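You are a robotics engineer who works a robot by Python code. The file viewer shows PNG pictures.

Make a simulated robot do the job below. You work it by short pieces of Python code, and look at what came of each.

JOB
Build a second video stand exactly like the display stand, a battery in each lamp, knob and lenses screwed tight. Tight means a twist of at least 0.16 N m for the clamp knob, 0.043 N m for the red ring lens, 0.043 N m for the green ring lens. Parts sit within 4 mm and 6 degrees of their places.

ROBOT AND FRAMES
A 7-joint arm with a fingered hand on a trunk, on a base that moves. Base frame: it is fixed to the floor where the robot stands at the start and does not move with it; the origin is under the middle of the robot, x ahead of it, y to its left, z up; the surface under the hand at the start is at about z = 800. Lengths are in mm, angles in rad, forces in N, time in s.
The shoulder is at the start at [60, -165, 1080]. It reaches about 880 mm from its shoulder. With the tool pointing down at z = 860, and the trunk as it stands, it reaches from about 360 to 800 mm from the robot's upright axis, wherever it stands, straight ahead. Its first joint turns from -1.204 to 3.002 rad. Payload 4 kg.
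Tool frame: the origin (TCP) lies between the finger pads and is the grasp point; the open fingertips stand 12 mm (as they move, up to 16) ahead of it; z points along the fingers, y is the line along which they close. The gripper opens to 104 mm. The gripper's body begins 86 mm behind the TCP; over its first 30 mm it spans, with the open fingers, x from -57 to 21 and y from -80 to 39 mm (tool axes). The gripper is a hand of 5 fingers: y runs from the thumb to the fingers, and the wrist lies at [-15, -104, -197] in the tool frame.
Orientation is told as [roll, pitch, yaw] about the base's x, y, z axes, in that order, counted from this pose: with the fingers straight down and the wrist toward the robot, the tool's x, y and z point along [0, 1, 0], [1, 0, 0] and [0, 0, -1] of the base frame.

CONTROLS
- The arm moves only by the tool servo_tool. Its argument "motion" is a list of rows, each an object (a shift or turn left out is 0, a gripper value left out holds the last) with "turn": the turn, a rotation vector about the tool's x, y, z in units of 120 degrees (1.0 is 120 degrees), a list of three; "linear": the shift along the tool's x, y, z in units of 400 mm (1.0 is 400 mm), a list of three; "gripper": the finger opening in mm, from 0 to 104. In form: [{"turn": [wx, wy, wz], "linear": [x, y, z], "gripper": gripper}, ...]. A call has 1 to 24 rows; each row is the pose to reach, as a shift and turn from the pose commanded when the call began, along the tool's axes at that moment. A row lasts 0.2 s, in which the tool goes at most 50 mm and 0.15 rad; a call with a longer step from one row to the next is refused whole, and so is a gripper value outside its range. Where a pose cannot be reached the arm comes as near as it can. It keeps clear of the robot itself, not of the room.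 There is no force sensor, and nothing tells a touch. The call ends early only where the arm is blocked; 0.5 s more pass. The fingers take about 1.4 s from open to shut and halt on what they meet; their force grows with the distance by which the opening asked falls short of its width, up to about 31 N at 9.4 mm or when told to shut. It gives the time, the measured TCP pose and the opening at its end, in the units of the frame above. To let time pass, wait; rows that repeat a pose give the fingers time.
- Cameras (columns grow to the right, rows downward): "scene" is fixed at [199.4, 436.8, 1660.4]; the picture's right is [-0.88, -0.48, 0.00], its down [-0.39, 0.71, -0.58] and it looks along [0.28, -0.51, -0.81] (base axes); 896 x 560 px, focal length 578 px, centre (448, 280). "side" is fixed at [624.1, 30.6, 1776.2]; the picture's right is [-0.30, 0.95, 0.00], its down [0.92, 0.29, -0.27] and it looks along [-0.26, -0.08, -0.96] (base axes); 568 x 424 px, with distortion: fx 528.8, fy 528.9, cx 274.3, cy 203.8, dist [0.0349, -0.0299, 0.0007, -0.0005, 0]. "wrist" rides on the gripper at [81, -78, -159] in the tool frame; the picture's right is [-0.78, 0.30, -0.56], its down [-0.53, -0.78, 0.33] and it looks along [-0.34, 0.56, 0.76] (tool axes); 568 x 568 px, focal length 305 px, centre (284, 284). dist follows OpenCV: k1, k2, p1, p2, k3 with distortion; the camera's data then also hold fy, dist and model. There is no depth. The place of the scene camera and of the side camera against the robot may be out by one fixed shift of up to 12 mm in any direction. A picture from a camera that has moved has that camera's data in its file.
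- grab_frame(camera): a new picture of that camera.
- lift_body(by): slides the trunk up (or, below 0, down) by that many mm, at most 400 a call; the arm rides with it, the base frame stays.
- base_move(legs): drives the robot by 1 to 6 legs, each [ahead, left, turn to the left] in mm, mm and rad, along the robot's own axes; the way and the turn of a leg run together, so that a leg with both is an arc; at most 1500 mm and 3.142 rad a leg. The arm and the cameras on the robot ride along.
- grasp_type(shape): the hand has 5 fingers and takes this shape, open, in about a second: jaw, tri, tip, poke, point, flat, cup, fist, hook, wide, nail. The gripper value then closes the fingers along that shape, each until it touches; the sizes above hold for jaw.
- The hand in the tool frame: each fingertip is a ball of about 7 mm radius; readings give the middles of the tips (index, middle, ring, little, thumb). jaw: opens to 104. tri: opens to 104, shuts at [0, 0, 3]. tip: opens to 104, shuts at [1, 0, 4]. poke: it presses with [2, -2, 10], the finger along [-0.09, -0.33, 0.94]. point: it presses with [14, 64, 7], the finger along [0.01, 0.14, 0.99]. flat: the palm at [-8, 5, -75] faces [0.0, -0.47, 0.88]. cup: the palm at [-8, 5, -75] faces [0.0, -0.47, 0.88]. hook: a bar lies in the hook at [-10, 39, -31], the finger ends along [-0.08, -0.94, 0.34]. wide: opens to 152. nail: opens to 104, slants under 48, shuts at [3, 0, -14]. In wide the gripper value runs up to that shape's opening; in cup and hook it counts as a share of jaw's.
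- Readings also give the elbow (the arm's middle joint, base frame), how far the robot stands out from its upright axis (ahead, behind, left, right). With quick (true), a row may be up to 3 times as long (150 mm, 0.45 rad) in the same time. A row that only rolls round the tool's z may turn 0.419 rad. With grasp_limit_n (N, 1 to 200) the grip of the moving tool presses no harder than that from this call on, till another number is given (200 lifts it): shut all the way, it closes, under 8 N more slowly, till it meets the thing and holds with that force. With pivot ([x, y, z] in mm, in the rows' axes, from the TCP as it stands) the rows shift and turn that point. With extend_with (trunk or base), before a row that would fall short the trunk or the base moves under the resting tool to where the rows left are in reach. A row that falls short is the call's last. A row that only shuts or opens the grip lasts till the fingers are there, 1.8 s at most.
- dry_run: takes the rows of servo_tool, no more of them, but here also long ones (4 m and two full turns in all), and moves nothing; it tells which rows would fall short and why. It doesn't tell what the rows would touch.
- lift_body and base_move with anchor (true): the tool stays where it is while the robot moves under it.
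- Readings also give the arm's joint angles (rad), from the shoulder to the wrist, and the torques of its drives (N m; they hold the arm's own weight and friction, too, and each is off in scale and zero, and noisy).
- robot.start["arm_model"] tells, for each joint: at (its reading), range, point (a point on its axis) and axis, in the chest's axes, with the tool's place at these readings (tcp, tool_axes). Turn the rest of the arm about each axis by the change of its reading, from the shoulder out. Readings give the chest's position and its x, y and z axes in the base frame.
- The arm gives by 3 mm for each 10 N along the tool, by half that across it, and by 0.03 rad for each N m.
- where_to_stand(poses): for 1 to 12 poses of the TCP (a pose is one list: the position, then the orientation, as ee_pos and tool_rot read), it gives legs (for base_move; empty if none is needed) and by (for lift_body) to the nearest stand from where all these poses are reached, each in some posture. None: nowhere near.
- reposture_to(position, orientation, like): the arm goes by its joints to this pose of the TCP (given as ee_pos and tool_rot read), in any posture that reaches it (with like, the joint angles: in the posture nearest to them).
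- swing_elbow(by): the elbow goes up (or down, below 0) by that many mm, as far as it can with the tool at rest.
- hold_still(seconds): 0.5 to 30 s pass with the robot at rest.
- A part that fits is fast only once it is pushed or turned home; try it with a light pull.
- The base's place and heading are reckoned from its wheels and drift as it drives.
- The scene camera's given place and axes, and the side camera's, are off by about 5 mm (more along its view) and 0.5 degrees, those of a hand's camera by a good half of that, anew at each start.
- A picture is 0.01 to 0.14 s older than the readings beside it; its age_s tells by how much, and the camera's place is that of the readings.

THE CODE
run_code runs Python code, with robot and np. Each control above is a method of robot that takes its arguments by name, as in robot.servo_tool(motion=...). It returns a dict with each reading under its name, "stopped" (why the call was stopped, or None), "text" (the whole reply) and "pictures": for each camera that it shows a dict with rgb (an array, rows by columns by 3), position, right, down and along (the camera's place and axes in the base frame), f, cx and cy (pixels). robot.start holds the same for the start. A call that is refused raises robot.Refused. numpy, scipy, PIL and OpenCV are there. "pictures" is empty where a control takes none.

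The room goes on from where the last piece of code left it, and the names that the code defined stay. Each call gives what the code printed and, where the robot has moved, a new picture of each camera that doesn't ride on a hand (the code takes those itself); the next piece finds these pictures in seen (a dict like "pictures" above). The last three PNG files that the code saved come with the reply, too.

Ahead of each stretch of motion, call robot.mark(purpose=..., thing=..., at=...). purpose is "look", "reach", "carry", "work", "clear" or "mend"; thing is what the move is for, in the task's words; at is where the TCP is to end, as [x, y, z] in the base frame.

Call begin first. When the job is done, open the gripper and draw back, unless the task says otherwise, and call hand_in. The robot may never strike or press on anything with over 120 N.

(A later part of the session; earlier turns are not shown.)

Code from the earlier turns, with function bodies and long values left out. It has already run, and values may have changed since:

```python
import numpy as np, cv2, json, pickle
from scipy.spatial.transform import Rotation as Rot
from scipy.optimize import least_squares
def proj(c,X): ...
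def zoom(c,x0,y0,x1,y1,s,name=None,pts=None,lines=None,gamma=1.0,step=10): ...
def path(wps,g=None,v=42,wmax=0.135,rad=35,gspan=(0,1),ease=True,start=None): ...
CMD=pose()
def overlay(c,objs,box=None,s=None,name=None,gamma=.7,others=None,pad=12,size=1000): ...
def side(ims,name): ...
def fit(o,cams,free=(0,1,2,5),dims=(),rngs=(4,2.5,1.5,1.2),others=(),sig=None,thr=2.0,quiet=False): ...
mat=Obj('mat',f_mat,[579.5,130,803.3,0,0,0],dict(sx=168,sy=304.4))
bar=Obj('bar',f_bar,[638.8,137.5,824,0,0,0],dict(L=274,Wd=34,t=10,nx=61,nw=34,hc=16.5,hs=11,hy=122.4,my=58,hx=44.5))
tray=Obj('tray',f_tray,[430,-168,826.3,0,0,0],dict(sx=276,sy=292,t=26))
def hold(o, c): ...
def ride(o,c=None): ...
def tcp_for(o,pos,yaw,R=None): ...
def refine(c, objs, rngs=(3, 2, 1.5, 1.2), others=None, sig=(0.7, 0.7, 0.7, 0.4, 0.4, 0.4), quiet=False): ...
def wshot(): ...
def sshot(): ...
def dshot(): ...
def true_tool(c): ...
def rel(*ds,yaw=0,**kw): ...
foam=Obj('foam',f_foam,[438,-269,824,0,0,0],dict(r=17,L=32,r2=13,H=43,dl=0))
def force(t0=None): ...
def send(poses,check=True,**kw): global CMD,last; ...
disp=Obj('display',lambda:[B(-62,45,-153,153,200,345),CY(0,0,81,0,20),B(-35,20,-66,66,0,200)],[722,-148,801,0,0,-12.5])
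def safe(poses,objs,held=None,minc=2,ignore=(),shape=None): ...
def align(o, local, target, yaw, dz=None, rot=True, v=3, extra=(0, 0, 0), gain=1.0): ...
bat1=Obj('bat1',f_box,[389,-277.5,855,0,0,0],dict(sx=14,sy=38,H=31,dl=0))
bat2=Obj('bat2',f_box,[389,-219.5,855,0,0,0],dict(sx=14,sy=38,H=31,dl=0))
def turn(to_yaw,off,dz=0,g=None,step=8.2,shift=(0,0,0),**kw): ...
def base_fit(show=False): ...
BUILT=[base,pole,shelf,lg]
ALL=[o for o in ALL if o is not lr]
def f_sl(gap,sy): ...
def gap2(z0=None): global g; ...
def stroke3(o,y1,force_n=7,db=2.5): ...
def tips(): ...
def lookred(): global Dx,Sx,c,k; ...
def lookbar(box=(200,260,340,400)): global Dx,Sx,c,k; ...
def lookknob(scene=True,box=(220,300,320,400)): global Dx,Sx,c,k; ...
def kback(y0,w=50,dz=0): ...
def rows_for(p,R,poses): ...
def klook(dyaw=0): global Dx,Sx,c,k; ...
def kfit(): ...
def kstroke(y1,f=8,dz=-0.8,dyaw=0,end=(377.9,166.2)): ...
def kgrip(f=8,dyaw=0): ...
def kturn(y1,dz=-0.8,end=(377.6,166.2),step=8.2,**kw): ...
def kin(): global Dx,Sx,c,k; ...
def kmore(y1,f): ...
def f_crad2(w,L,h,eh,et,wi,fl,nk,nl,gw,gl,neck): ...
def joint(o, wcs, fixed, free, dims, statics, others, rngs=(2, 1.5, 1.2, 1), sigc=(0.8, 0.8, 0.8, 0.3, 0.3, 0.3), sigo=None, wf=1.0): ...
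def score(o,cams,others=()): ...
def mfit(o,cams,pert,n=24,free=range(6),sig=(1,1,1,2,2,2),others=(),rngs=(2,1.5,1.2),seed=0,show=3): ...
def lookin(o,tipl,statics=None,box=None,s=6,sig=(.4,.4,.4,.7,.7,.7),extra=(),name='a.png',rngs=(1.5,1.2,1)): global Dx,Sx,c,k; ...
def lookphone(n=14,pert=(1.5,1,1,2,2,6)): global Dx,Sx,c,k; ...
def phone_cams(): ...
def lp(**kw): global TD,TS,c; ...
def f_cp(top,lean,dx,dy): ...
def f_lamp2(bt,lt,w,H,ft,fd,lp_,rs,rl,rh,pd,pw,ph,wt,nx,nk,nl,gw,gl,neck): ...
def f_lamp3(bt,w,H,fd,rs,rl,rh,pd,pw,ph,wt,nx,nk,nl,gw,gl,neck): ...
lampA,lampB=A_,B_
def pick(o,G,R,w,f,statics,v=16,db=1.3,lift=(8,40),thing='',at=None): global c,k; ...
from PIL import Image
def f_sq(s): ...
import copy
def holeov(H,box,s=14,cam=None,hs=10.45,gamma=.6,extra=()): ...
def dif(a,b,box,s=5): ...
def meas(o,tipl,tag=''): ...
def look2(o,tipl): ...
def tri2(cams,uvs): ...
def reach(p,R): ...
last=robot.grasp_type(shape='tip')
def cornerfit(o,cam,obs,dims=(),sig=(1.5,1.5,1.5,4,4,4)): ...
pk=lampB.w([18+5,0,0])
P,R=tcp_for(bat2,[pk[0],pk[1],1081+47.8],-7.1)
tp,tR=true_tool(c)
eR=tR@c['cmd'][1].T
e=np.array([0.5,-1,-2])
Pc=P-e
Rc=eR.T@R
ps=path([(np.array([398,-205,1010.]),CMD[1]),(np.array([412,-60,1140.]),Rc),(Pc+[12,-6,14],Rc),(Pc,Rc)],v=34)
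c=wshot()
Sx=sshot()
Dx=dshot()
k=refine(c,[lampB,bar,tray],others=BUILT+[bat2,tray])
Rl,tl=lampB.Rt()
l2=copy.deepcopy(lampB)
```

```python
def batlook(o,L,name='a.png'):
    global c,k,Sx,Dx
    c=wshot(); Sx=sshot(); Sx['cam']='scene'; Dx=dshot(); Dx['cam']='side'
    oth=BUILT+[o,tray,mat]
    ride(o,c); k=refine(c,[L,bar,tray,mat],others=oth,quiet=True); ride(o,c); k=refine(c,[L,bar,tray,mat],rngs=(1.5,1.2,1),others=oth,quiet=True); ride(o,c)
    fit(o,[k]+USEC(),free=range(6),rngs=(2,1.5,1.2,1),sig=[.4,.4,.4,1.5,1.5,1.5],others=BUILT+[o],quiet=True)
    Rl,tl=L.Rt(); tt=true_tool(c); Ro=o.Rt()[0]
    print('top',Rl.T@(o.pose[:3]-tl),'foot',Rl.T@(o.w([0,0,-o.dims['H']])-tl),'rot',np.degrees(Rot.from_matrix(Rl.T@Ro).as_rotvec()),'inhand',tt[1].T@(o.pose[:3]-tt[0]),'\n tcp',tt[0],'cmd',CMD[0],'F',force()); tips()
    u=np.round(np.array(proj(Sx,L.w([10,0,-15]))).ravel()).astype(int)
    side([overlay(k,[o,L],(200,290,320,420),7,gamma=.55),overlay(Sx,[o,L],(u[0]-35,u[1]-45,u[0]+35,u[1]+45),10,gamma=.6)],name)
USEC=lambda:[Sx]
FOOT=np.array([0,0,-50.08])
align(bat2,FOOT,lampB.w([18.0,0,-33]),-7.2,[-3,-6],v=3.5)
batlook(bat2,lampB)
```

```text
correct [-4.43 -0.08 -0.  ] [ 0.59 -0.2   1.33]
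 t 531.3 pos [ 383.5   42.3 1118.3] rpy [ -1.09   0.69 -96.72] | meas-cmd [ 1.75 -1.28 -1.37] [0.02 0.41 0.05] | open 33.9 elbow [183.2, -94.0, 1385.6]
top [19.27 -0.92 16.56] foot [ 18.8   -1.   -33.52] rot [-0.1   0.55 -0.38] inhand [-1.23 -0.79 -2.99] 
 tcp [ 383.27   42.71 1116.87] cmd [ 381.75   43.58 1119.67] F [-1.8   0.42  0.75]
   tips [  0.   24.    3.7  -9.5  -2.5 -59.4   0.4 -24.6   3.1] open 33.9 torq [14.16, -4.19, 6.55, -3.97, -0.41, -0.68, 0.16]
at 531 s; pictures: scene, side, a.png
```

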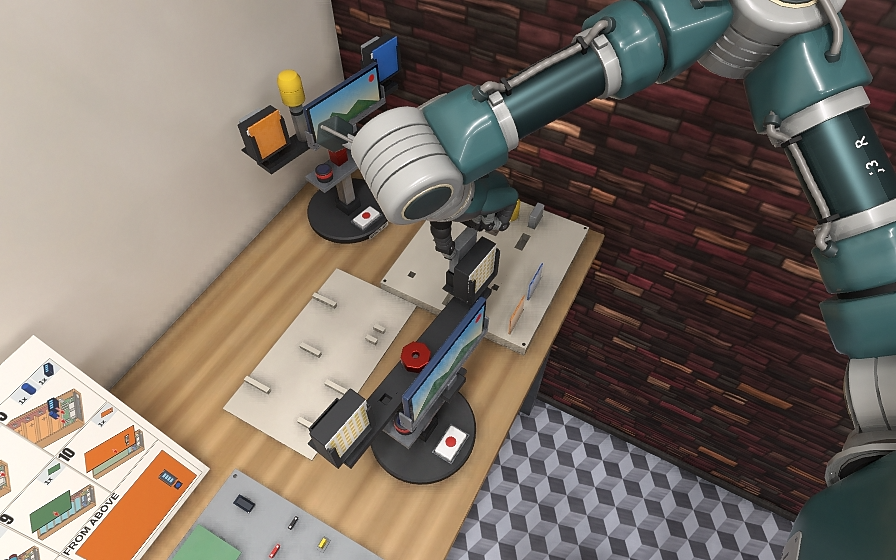

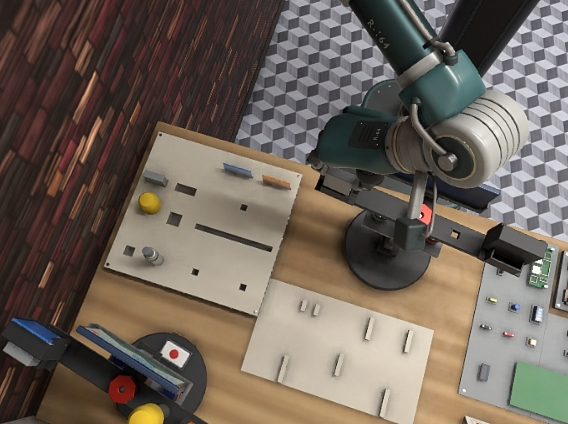

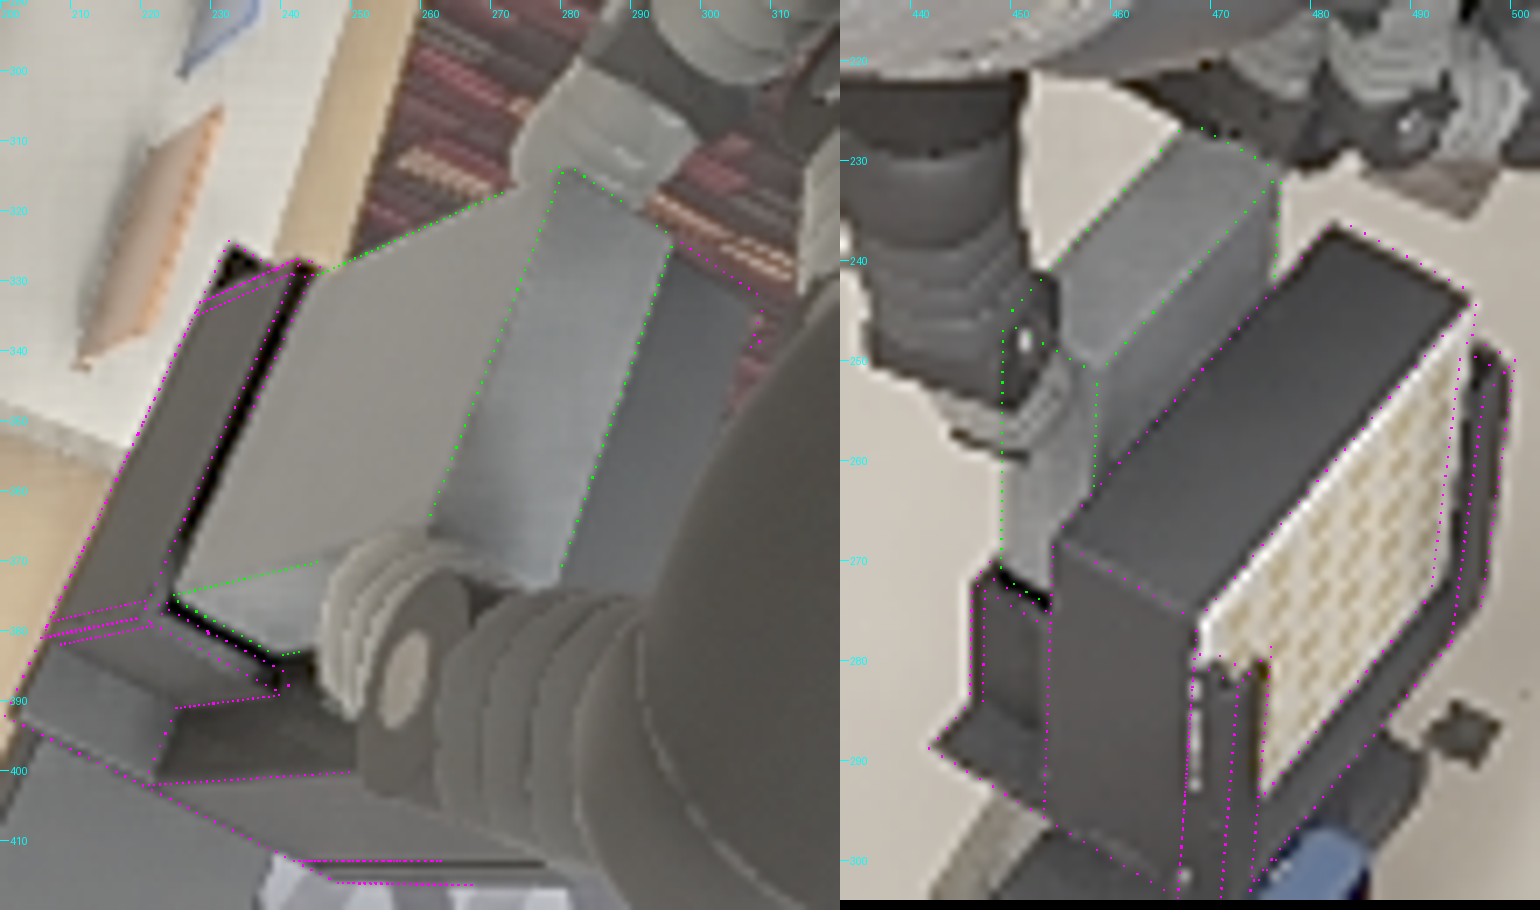

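```python
p0=CMD[0].copy()
send([(p0+np.array(d),CMD[1],0) for d in ((-.7,1.1,0.3),(-.8,1.2,0),(-.8,1.2,-2),(-.8,1.2,-5))])
batlook(bat2,lampB)
```

```text
top [17.95  0.2  12.81] foot [ 18.3    0.43 -37.27] rot [ 0.27 -0.4   0.43] inhand [-1.69 -0.52 -2.82] 
 tcp [ 382.62   44.2  1113.28] cmd [ 380.95   44.78 1114.67] F [-0.37  0.85  1.1 ]
   tips [  0.   24.    3.7  -9.5  -2.5 -59.4   0.3 -23.8   3.1] open 33.6 torq [13.89, -3.66, 6.39, -3.4, -0.29, -0.67, 0.15]
at 532 s; pictures: scene, side, a.png
```

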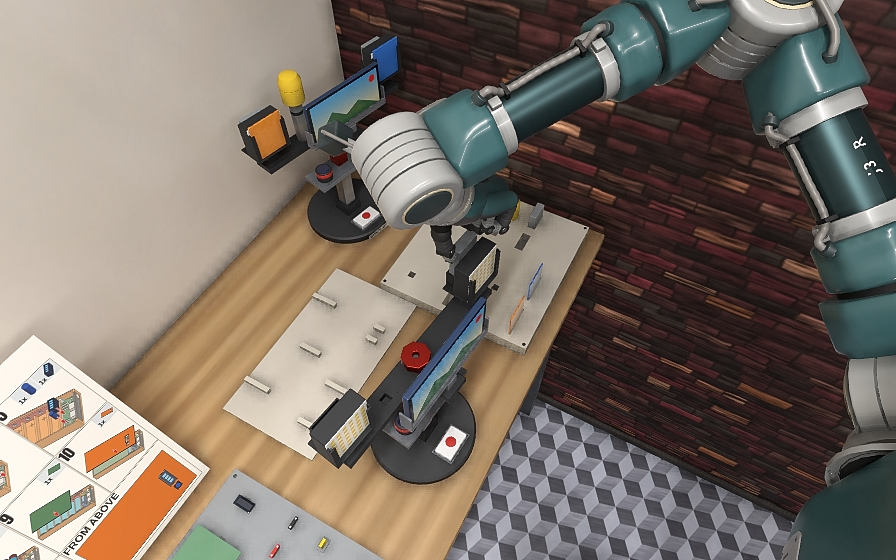

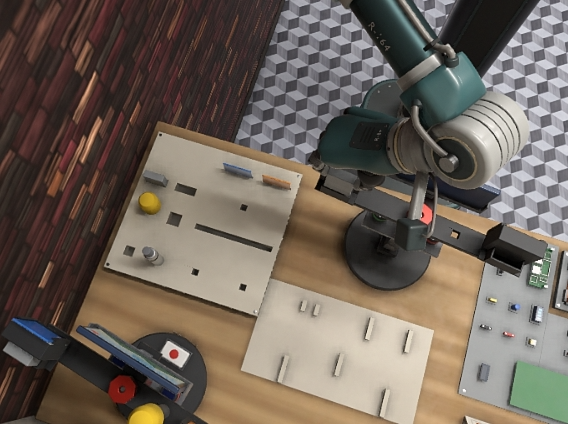

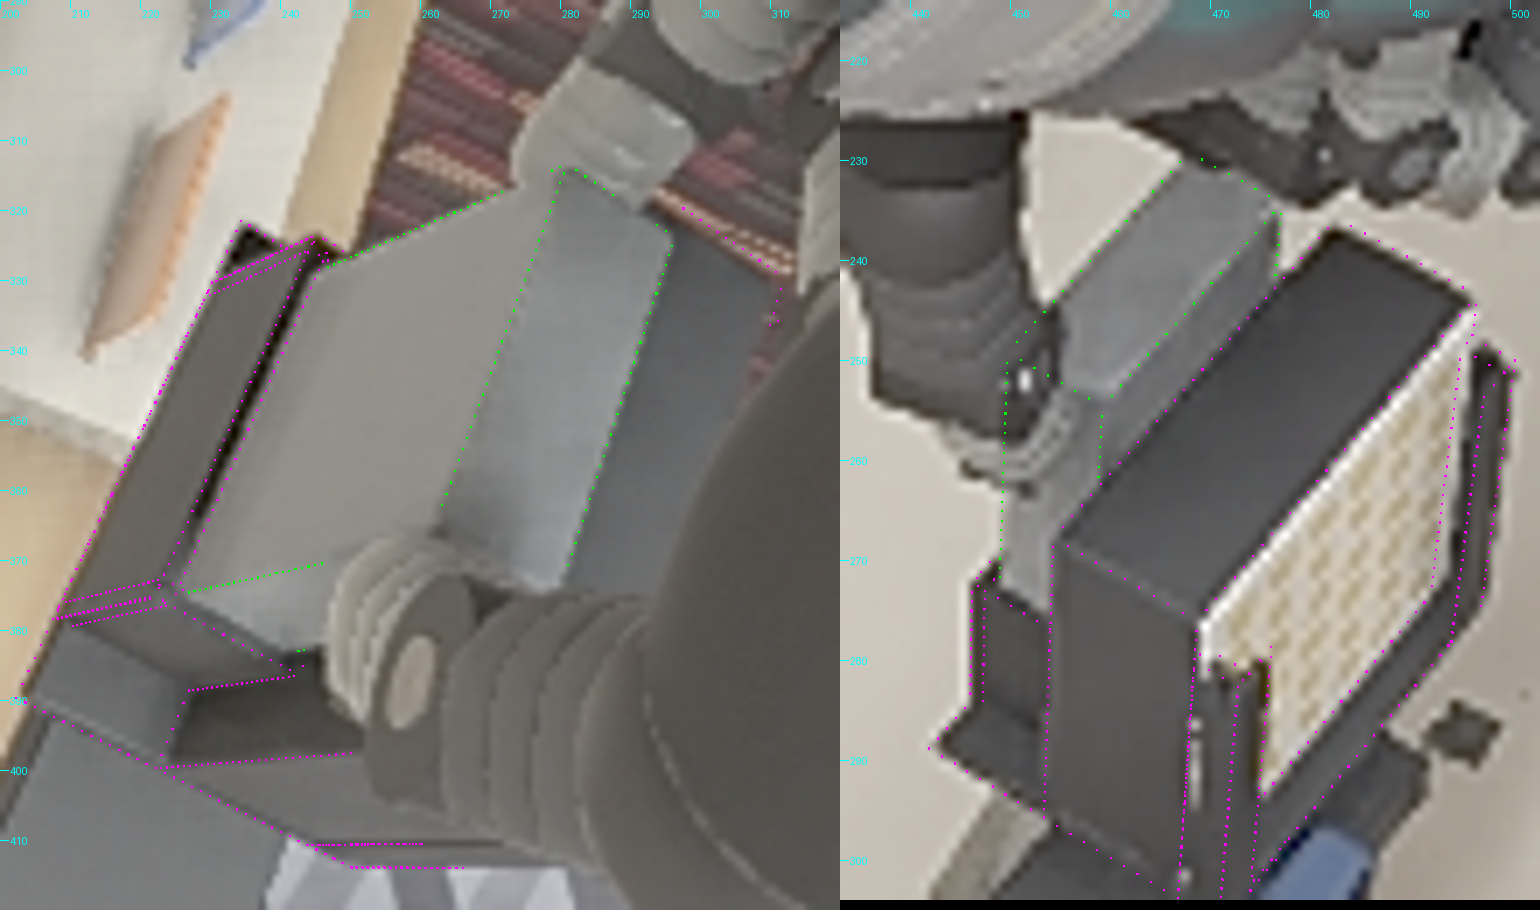

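```python
robot.mark(purpose='work',thing='battery',at=[383.0,44.0,1094.5])
rel((.6,-.3,-6),(.8,-.4,-17),v=4)
batlook(bat2,lampB)
```

```text
t 534.1 pos [ 382.6   44.4 1096.8] rpy [ -1.09   0.69 -96.72] | meas-cmd [ 0.85  0.02 -0.87] [0.02 0.41 0.05] | open 33.6 elbow [189.8, -96.2, 1381.4]
top [18.15  0.38 -4.79] foot [ 17.96   0.67 -54.87] rot [0.34 0.21 0.33] inhand [-1.43 -0.74 -3.23] 
 tcp [ 382.72   44.2  1095.28] cmd [ 381.75   44.38 1097.67] F [ 1.48  1.21 -1.26]
   tips [  0.   24.    3.7  -9.5  -2.5 -59.4   0.3 -23.8   3.1] open 33.6 torq [14.92, -3.52, 6.42, -2.91, -0.34, -0.85, 0.1]
at 534 s; pictures: scene, side, a.png
```

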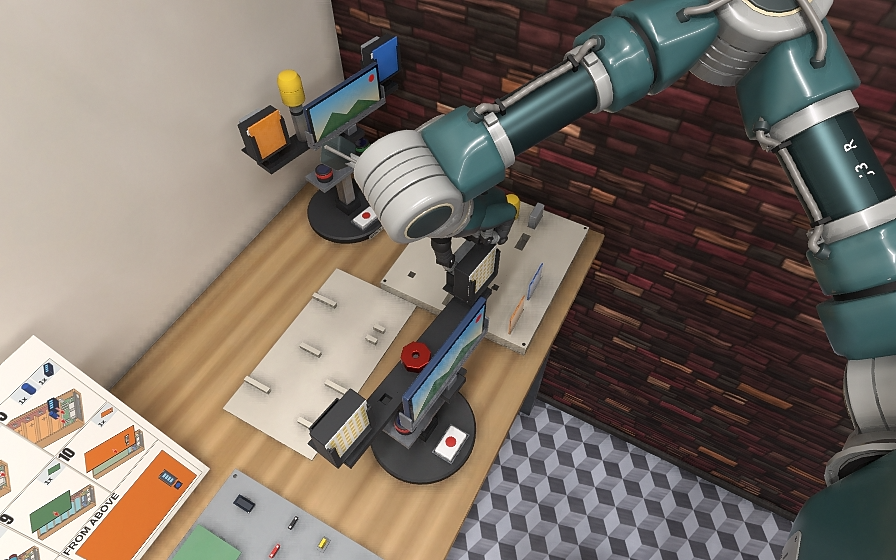

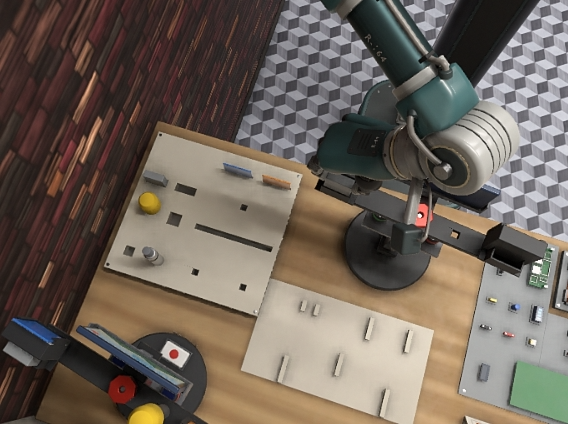

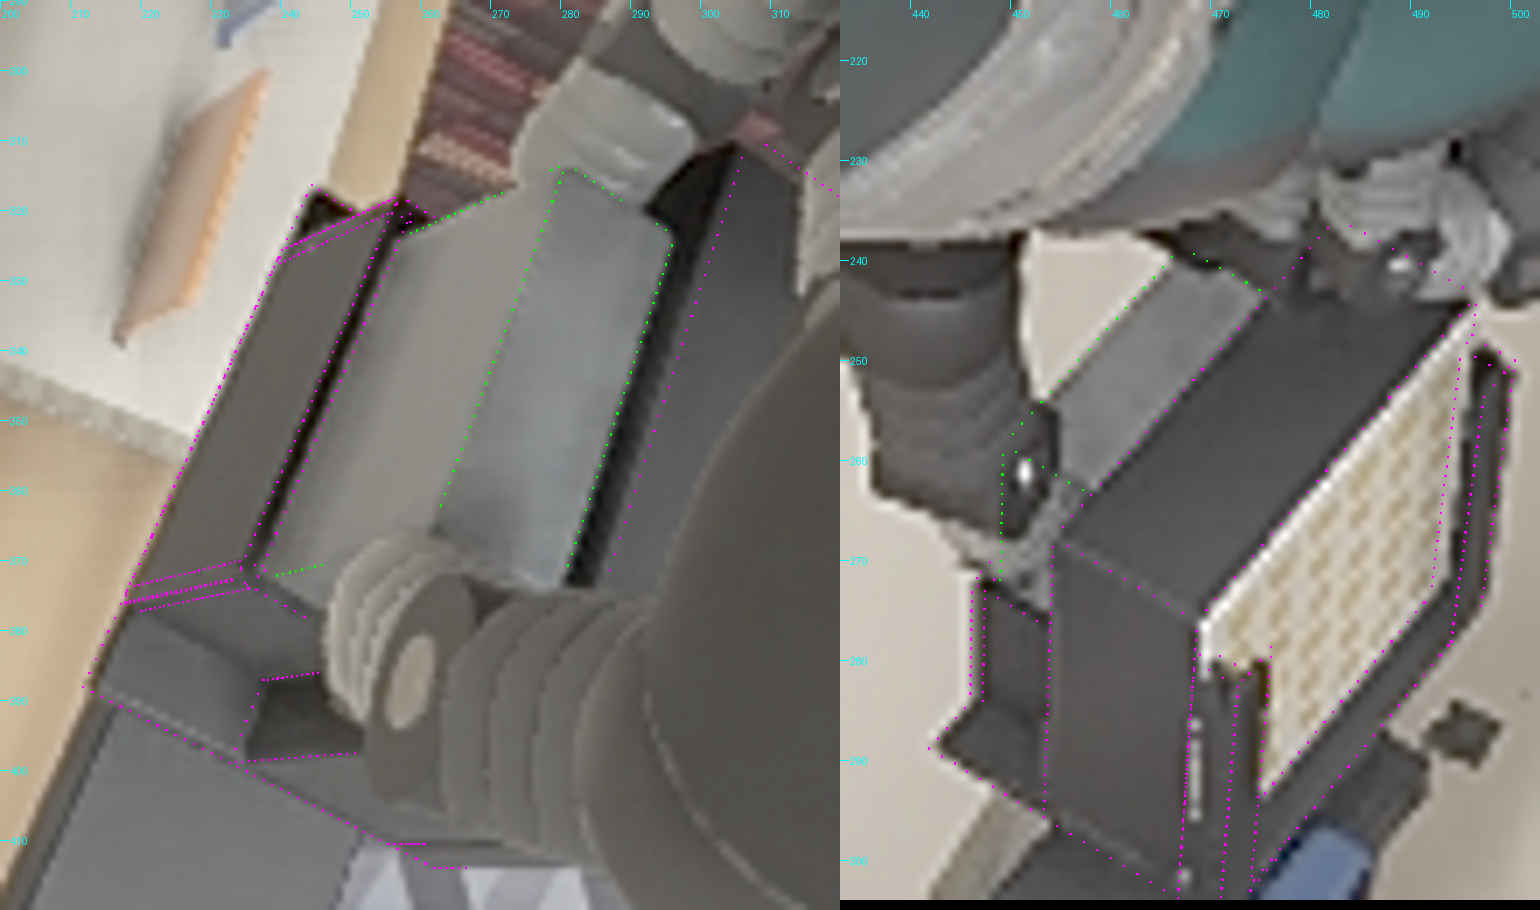

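```python
rel((.2,-.2,-3),(.3,-.2,-7.5),v=3)
batlook(bat2,lampB)
```

```text
t 535.2 pos [ 383.6   43.8 1093.9] rpy [ -0.97   0.63 -96.72] | meas-cmd [ 1.55 -0.38  3.73] [-0.05  0.3   0.04] | open 33.8 elbow [190.3, -90.9, 1377.0]
top [18.49  0.24 -7.4 ] foot [ 18.35   0.13 -57.48] rot [-0.12  0.16  0.46] inhand [-1.35 -0.95 -4.48] 
 tcp [ 382.95   43.82 1091.42] cmd [ 382.05   44.18 1090.17] F [-1.3   0.67  6.57]
   tips [  0.   24.    3.7  -9.5  -2.5 -59.4   0.3 -23.8   3.1] open 33.8 torq [11.77, -3.96, 4.97, -3.05, -0.12, -0.09, 0.06]
at 535 s; pictures: scene, side, a.png
```

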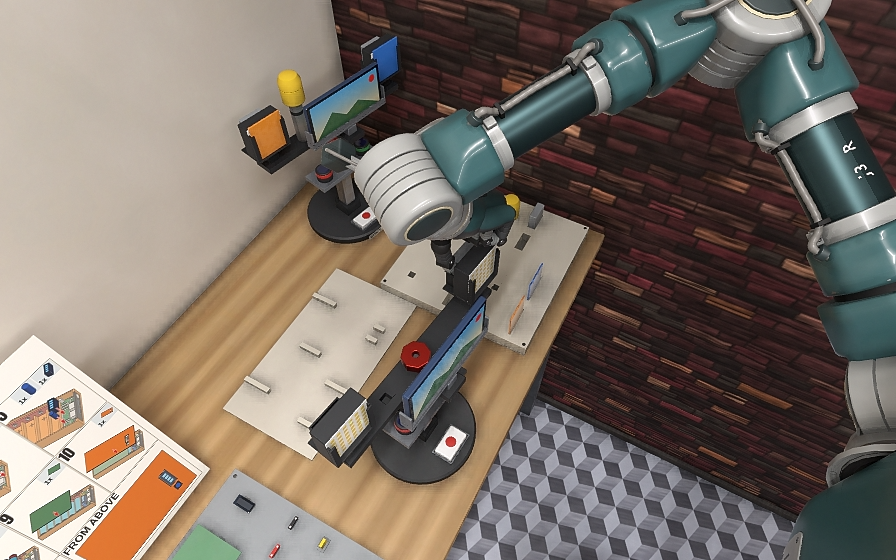

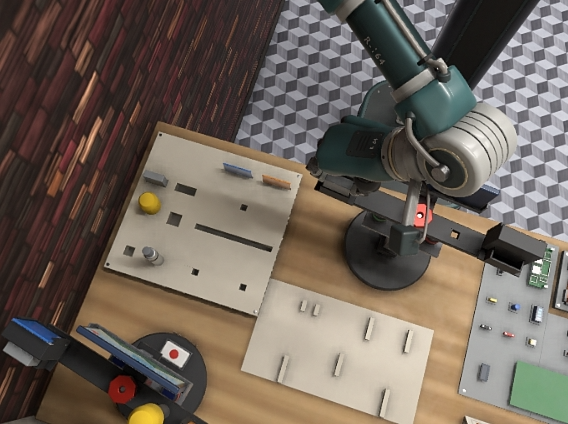

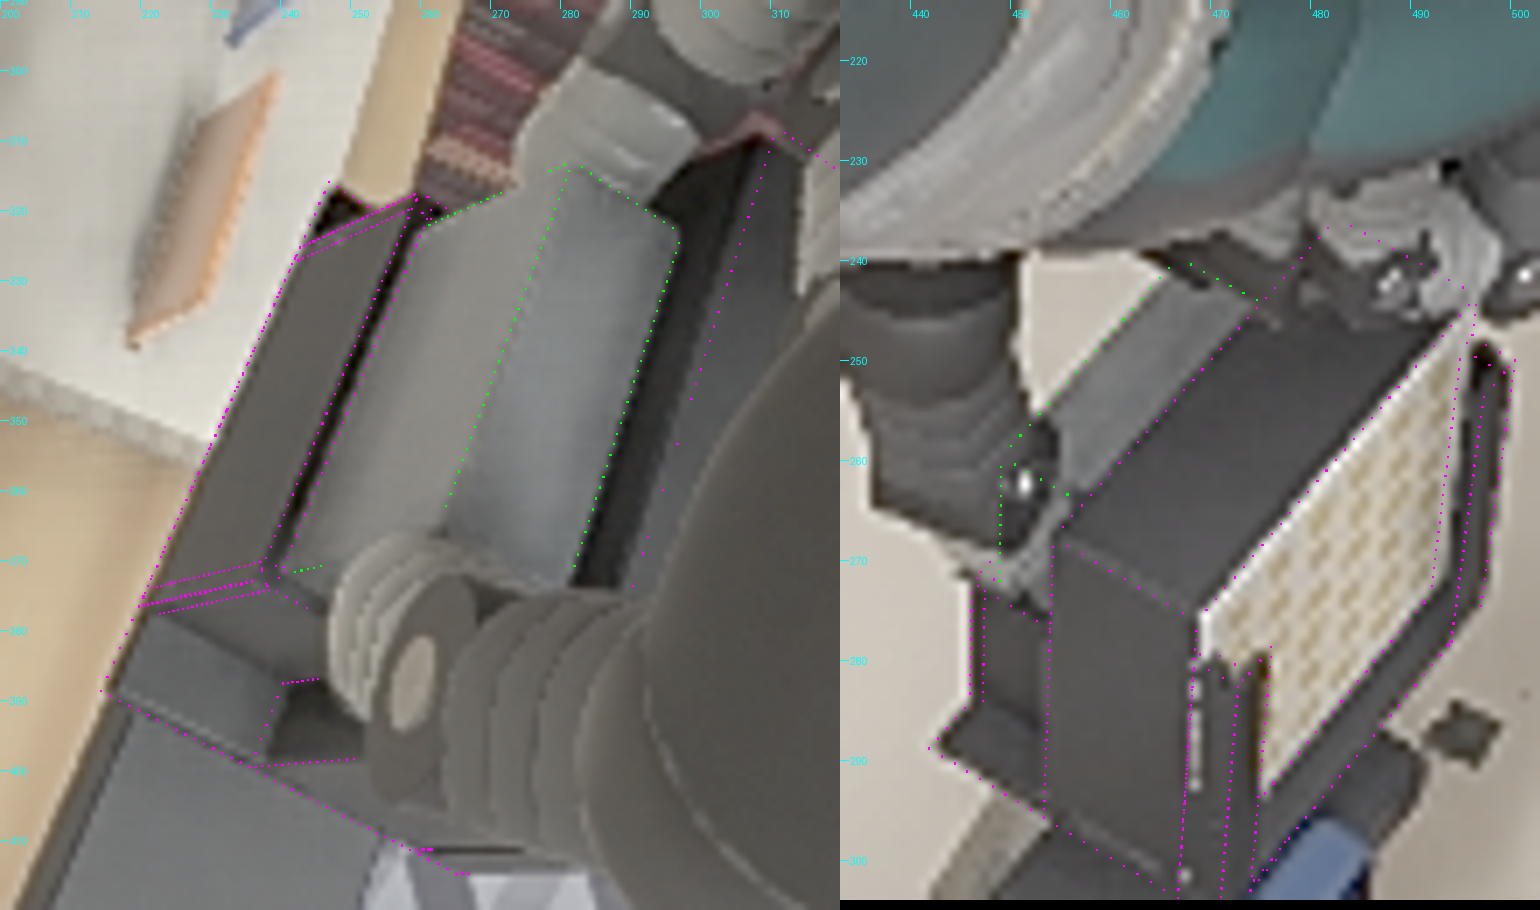

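```python
rel((0,0,-3.2),v=3); batlook(bat2,lampB,'b.png')
rel((0,0,5),(0,0,9.6),v=3.5); batlook(bat2,lampB)
```

```text
t 536.0 pos [ 384.7   43.5 1088.2] rpy [ -0.86   0.46 -96.72] | meas-cmd [ 2.65 -0.68  1.23] [-0.24  0.2   0.04] | open 33.2 elbow [188.5, -93.4, 1375.5]
top [ 18.8    0.12 -13.51] foot [ 17.56  -0.27 -63.57] rot [-0.44  1.42  0.14] inhand [-1.1  -0.97 -1.71] 
 tcp [ 383.1    43.66 1088.09] cmd [ 382.05   44.18 1086.97] F [0.15 1.54 5.29]
   tips [  0.1  22.6   3.8  -9.5  -2.5 -59.4   0.3 -23.1   1.5] open 33.2 torq [12.11, -3.19, 5.16, -2.71, -0.12, -0.27, 0.12]
 t 537.1 pos [ 384.6   45.4 1095.5] rpy [ -1.03   0.57 -96.72] | meas-cmd [ 2.55  1.22 -1.07] [-0.1   0.36  0.04] | open 28.1 elbow [192.1, -92.7, 1376.7]
top [20.23  2.31 -4.04] foot [ 19.97   1.41 -54.11] rot [-1.03  0.31 -0.08] inhand [-0.83 -2.63 -5.27] 
 tcp [ 384.18   44.06 1094.  ] cmd [ 382.05   44.18 1096.57] F [-0.34 -0.1  -1.29]
   tips [  0.1  20.5   4.1  -9.5  -2.5 -59.4   1.1 -21.2   2.7] open 28.1 torq [15.05, -4.35, 6.88, -3.59, -0.33, -0.78, 0.15]
at 537 s; pictures: scene, side, b.png, a.png
```

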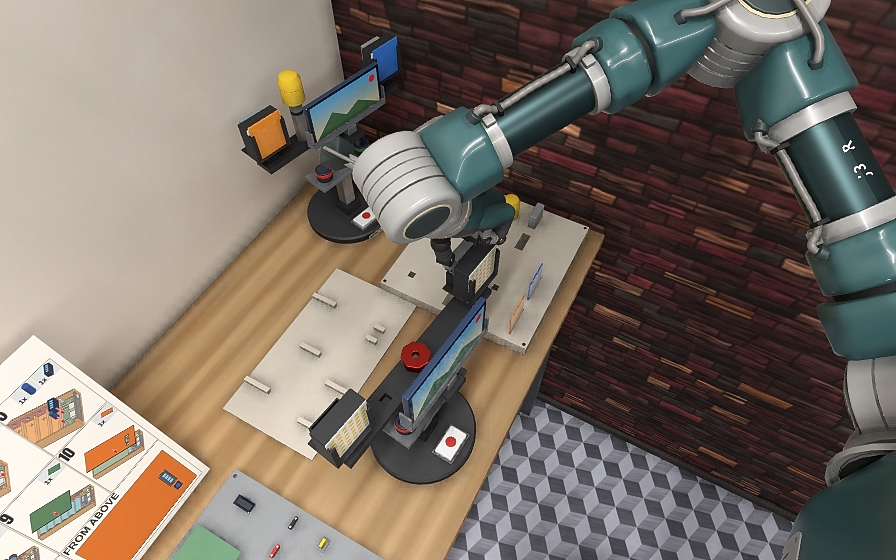

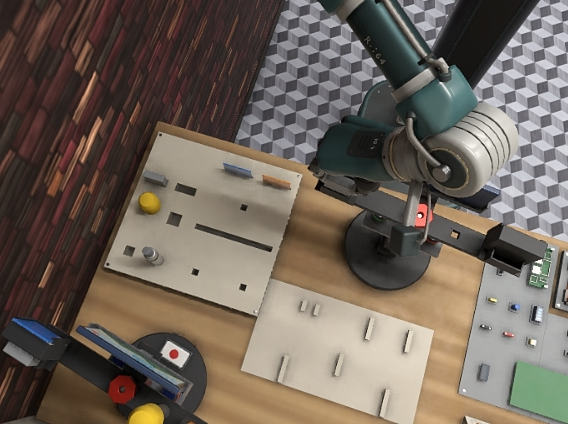

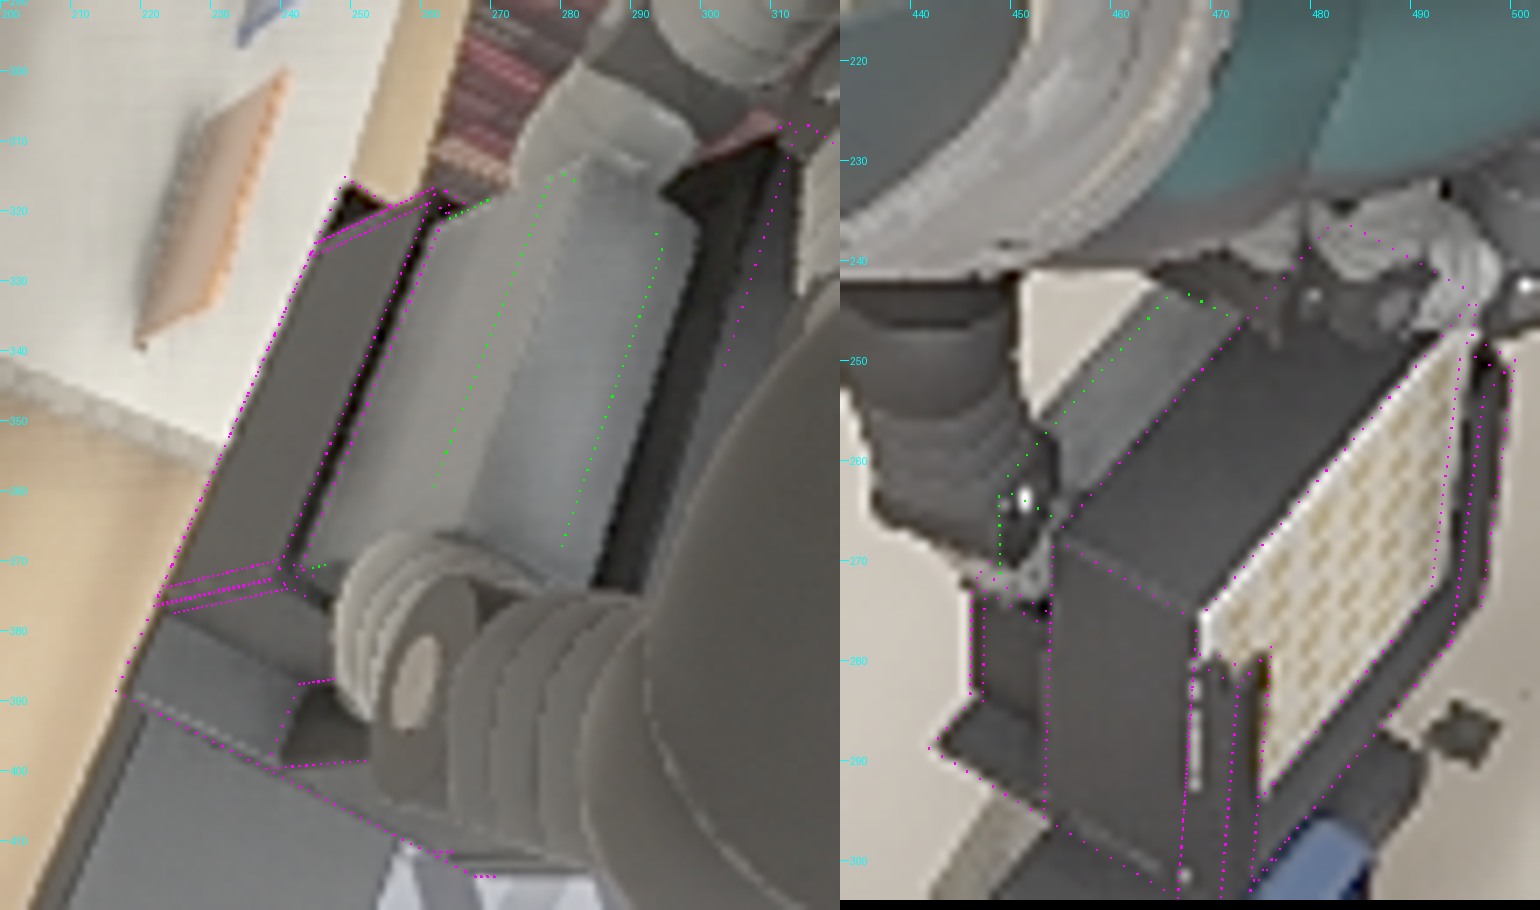

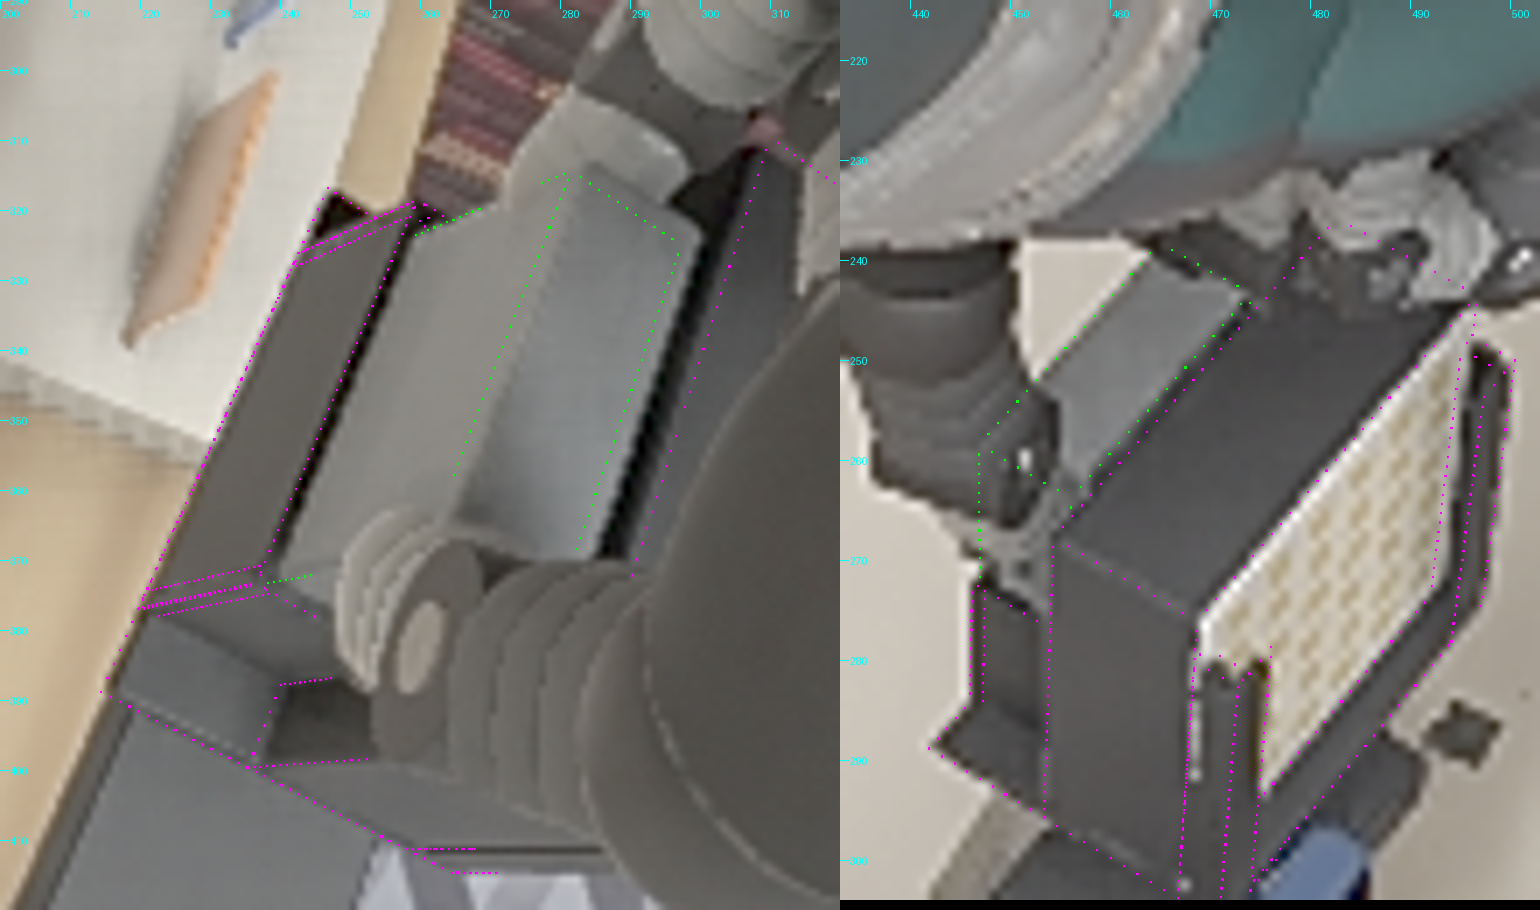

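```python
zoom(c,230,295,320,400,10,gamma=.6).save('b.png')
b=copy.deepcopy(bat2); Rl,tl=lampB.Rt()
res=[]
for dz in (-7,-4.5,-2,0):
  for dx in (17,18.3):
    b.set(Rl,lampB.w([dx,0,dz])); fit(b,[k,Sx],free=range(6),rngs=(2,1.5,1.2,1),sig=[1,1,2,1.5,1.5,1.5],others=BUILT+[b],quiet=True)
    print(dx,dz,Rl.T@(b.pose[:3]-tl),np.degrees(Rot.from_matrix(Rl.T@b.Rt()[0]).as_rotvec()),score(b,[k,Sx],others=BUILT+[b]) if False else '')
tp,tR=true_tool(c); print([Rl.T@(tp+tR@np.array(t)-tl) for t in (last['fingertips'][0],last['fingertips'][4])])
overlay(k,[b,lampB],(230,295,320,400),10,gamma=.6).save('a.png')
```

```text
17 -7 [18.87  1.52 -3.61] [-5.87  4.32  2.49] 
18.3 -7 [18.81  1.61 -3.7 ] [-5.79  3.91  2.44] 
17 -4.5 [18.43 -0.3  -4.32] [-2.27  3.22  0.87] 
18.3 -4.5 [19.5   0.72 -2.38] [-1.07  2.33  0.24] 
17 -2 [16.88  1.02 -1.98] [-1.28 -3.84  0.85] 
18.3 -2 [19.5   0.75 -2.37] [-1.19  2.34  0.28] 
17 0 [18.26  0.35  0.7 ] [-0.19 -0.52  0.67] 
18.3 0 [18.27  0.36  0.71] [-0.21 -0.52  0.69] 
[array([ 21.12, -20.75, -13.59]), array([ 21.79,  20.95, -11.93])]
at 537 s; pictures: b.png, a.png
```

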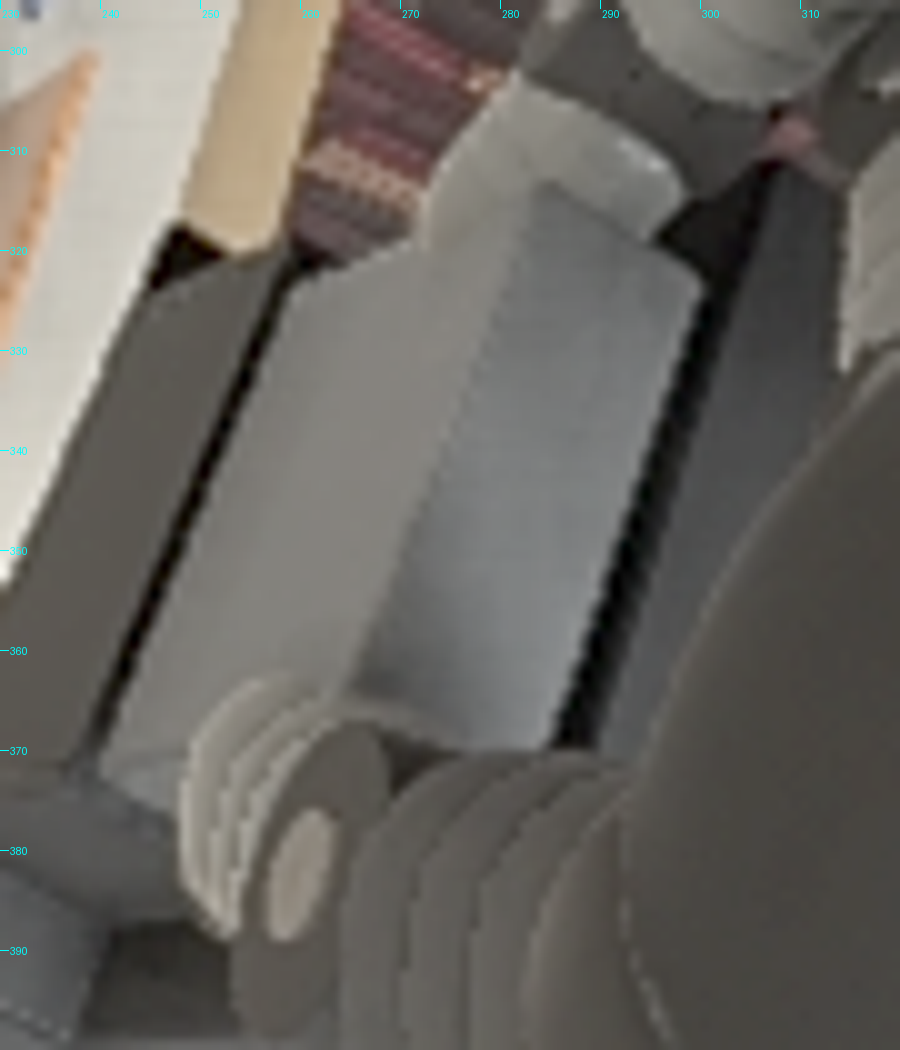

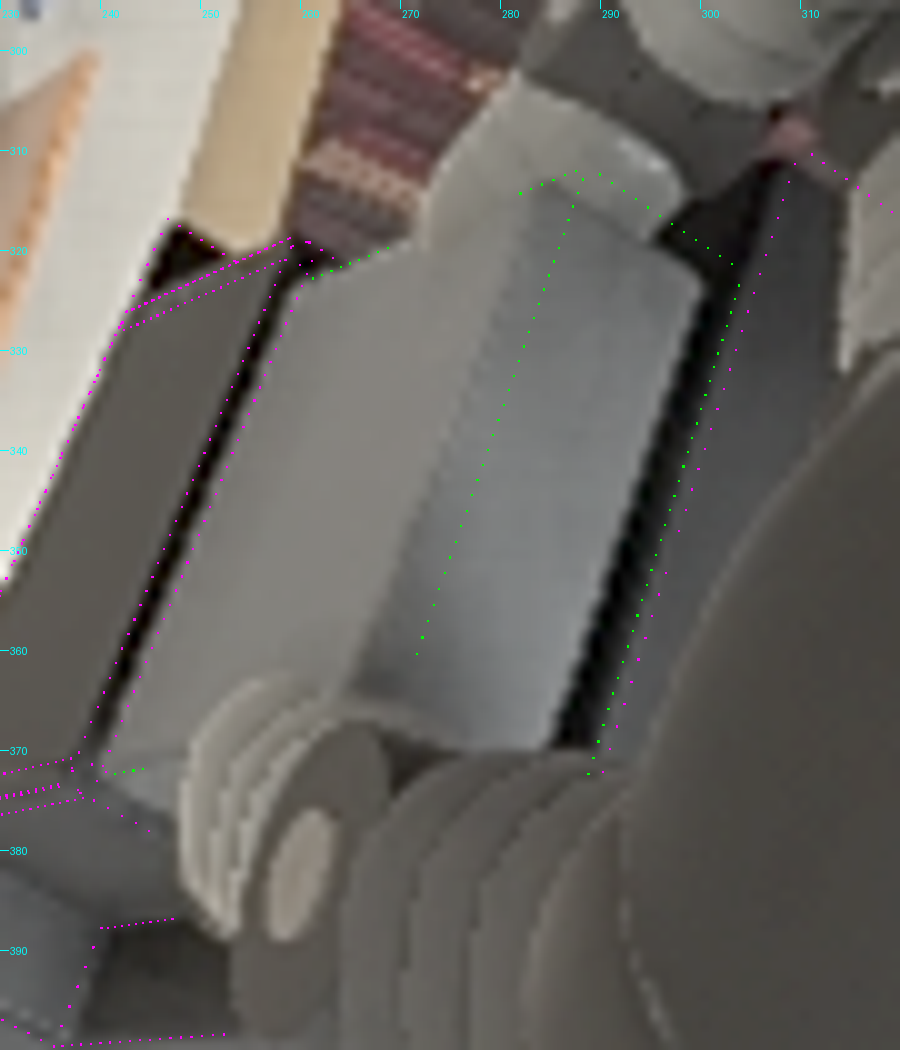

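```python
p0=CMD[0].copy()
send([(p0+[-.8,0,-2.5],CMD[1],0),(p0+[-1.2,0,-5.2],CMD[1],0),(p0+[-1.2,0,-5.2],CMD[1],44)]); tips()
def inpocket(o,L,starts=(-8.5,-7,-5.5),name='a.png'):
    global c,k,Sx,Dx
    c=wshot(); Sx=sshot(); Sx['cam']='scene'; Dx=dshot(); Dx['cam']='side'
    oth=BUILT+[o,tray,mat]; Rl,tl=L.Rt(); o.set(Rl,L.w([18.2,0,-7]))
    k=refine(c,[L,bar,tray,mat],others=oth,quiet=True); k=refine(c,[L,bar,tray,mat],rngs=(1.5,1.2,1),others=oth,quiet=True)
    for dz in starts:
        o.set(Rl,L.w([18.2,0,dz])); fit(o,[k]+USEC(),free=range(6),rngs=(2,1.5,1.2,1),sig=[.7,.5,2,1.5,1.,1.],others=BUILT+[o],quiet=True)
        print('top',Rl.T@(o.pose[:3]-tl),'rot',np.degrees(Rot.from_matrix(Rl.T@o.Rt()[0]).as_rotvec()))
    tt=true_tool(c); print('tcp local',Rl.T@(tt[0]-tl),'cmd',CMD[0],'F',force())
    u=np.round(np.array(proj(Sx,L.w([10,0,-15]))).ravel()).astype(int)
    side([overlay(k,[o,L],(200,290,320,420),7,gamma=.55),overlay(Sx,[o,L],(u[0]-35,u[1]-45,u[0]+35,u[1]+45),10,gamma=.6)],name)
inpocket(bat2,lampB)
```

```text
tips [  0.4  29.    4.   -9.1  -2.9 -48.2   0.1 -29.9   3.8] open 44.6 torq [14.34, -4.21, 6.66, -3.32, -0.31, -0.71, 0.14]
top [18.48 -0.24 -7.55] rot [ 0.3   0.02 -1.16]
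top [18.48 -0.24 -7.54] rot [ 0.3   0.02 -1.16]
top [18.48 -0.24 -7.54] rot [ 0.3   0.02 -1.16]
tcp local [ 19.57  -1.21 -14.88] cmd [ 380.85   44.18 1091.37] F [-0.15 -0.1   0.15]
at 539 s; pictures: scene, side, a.png
```

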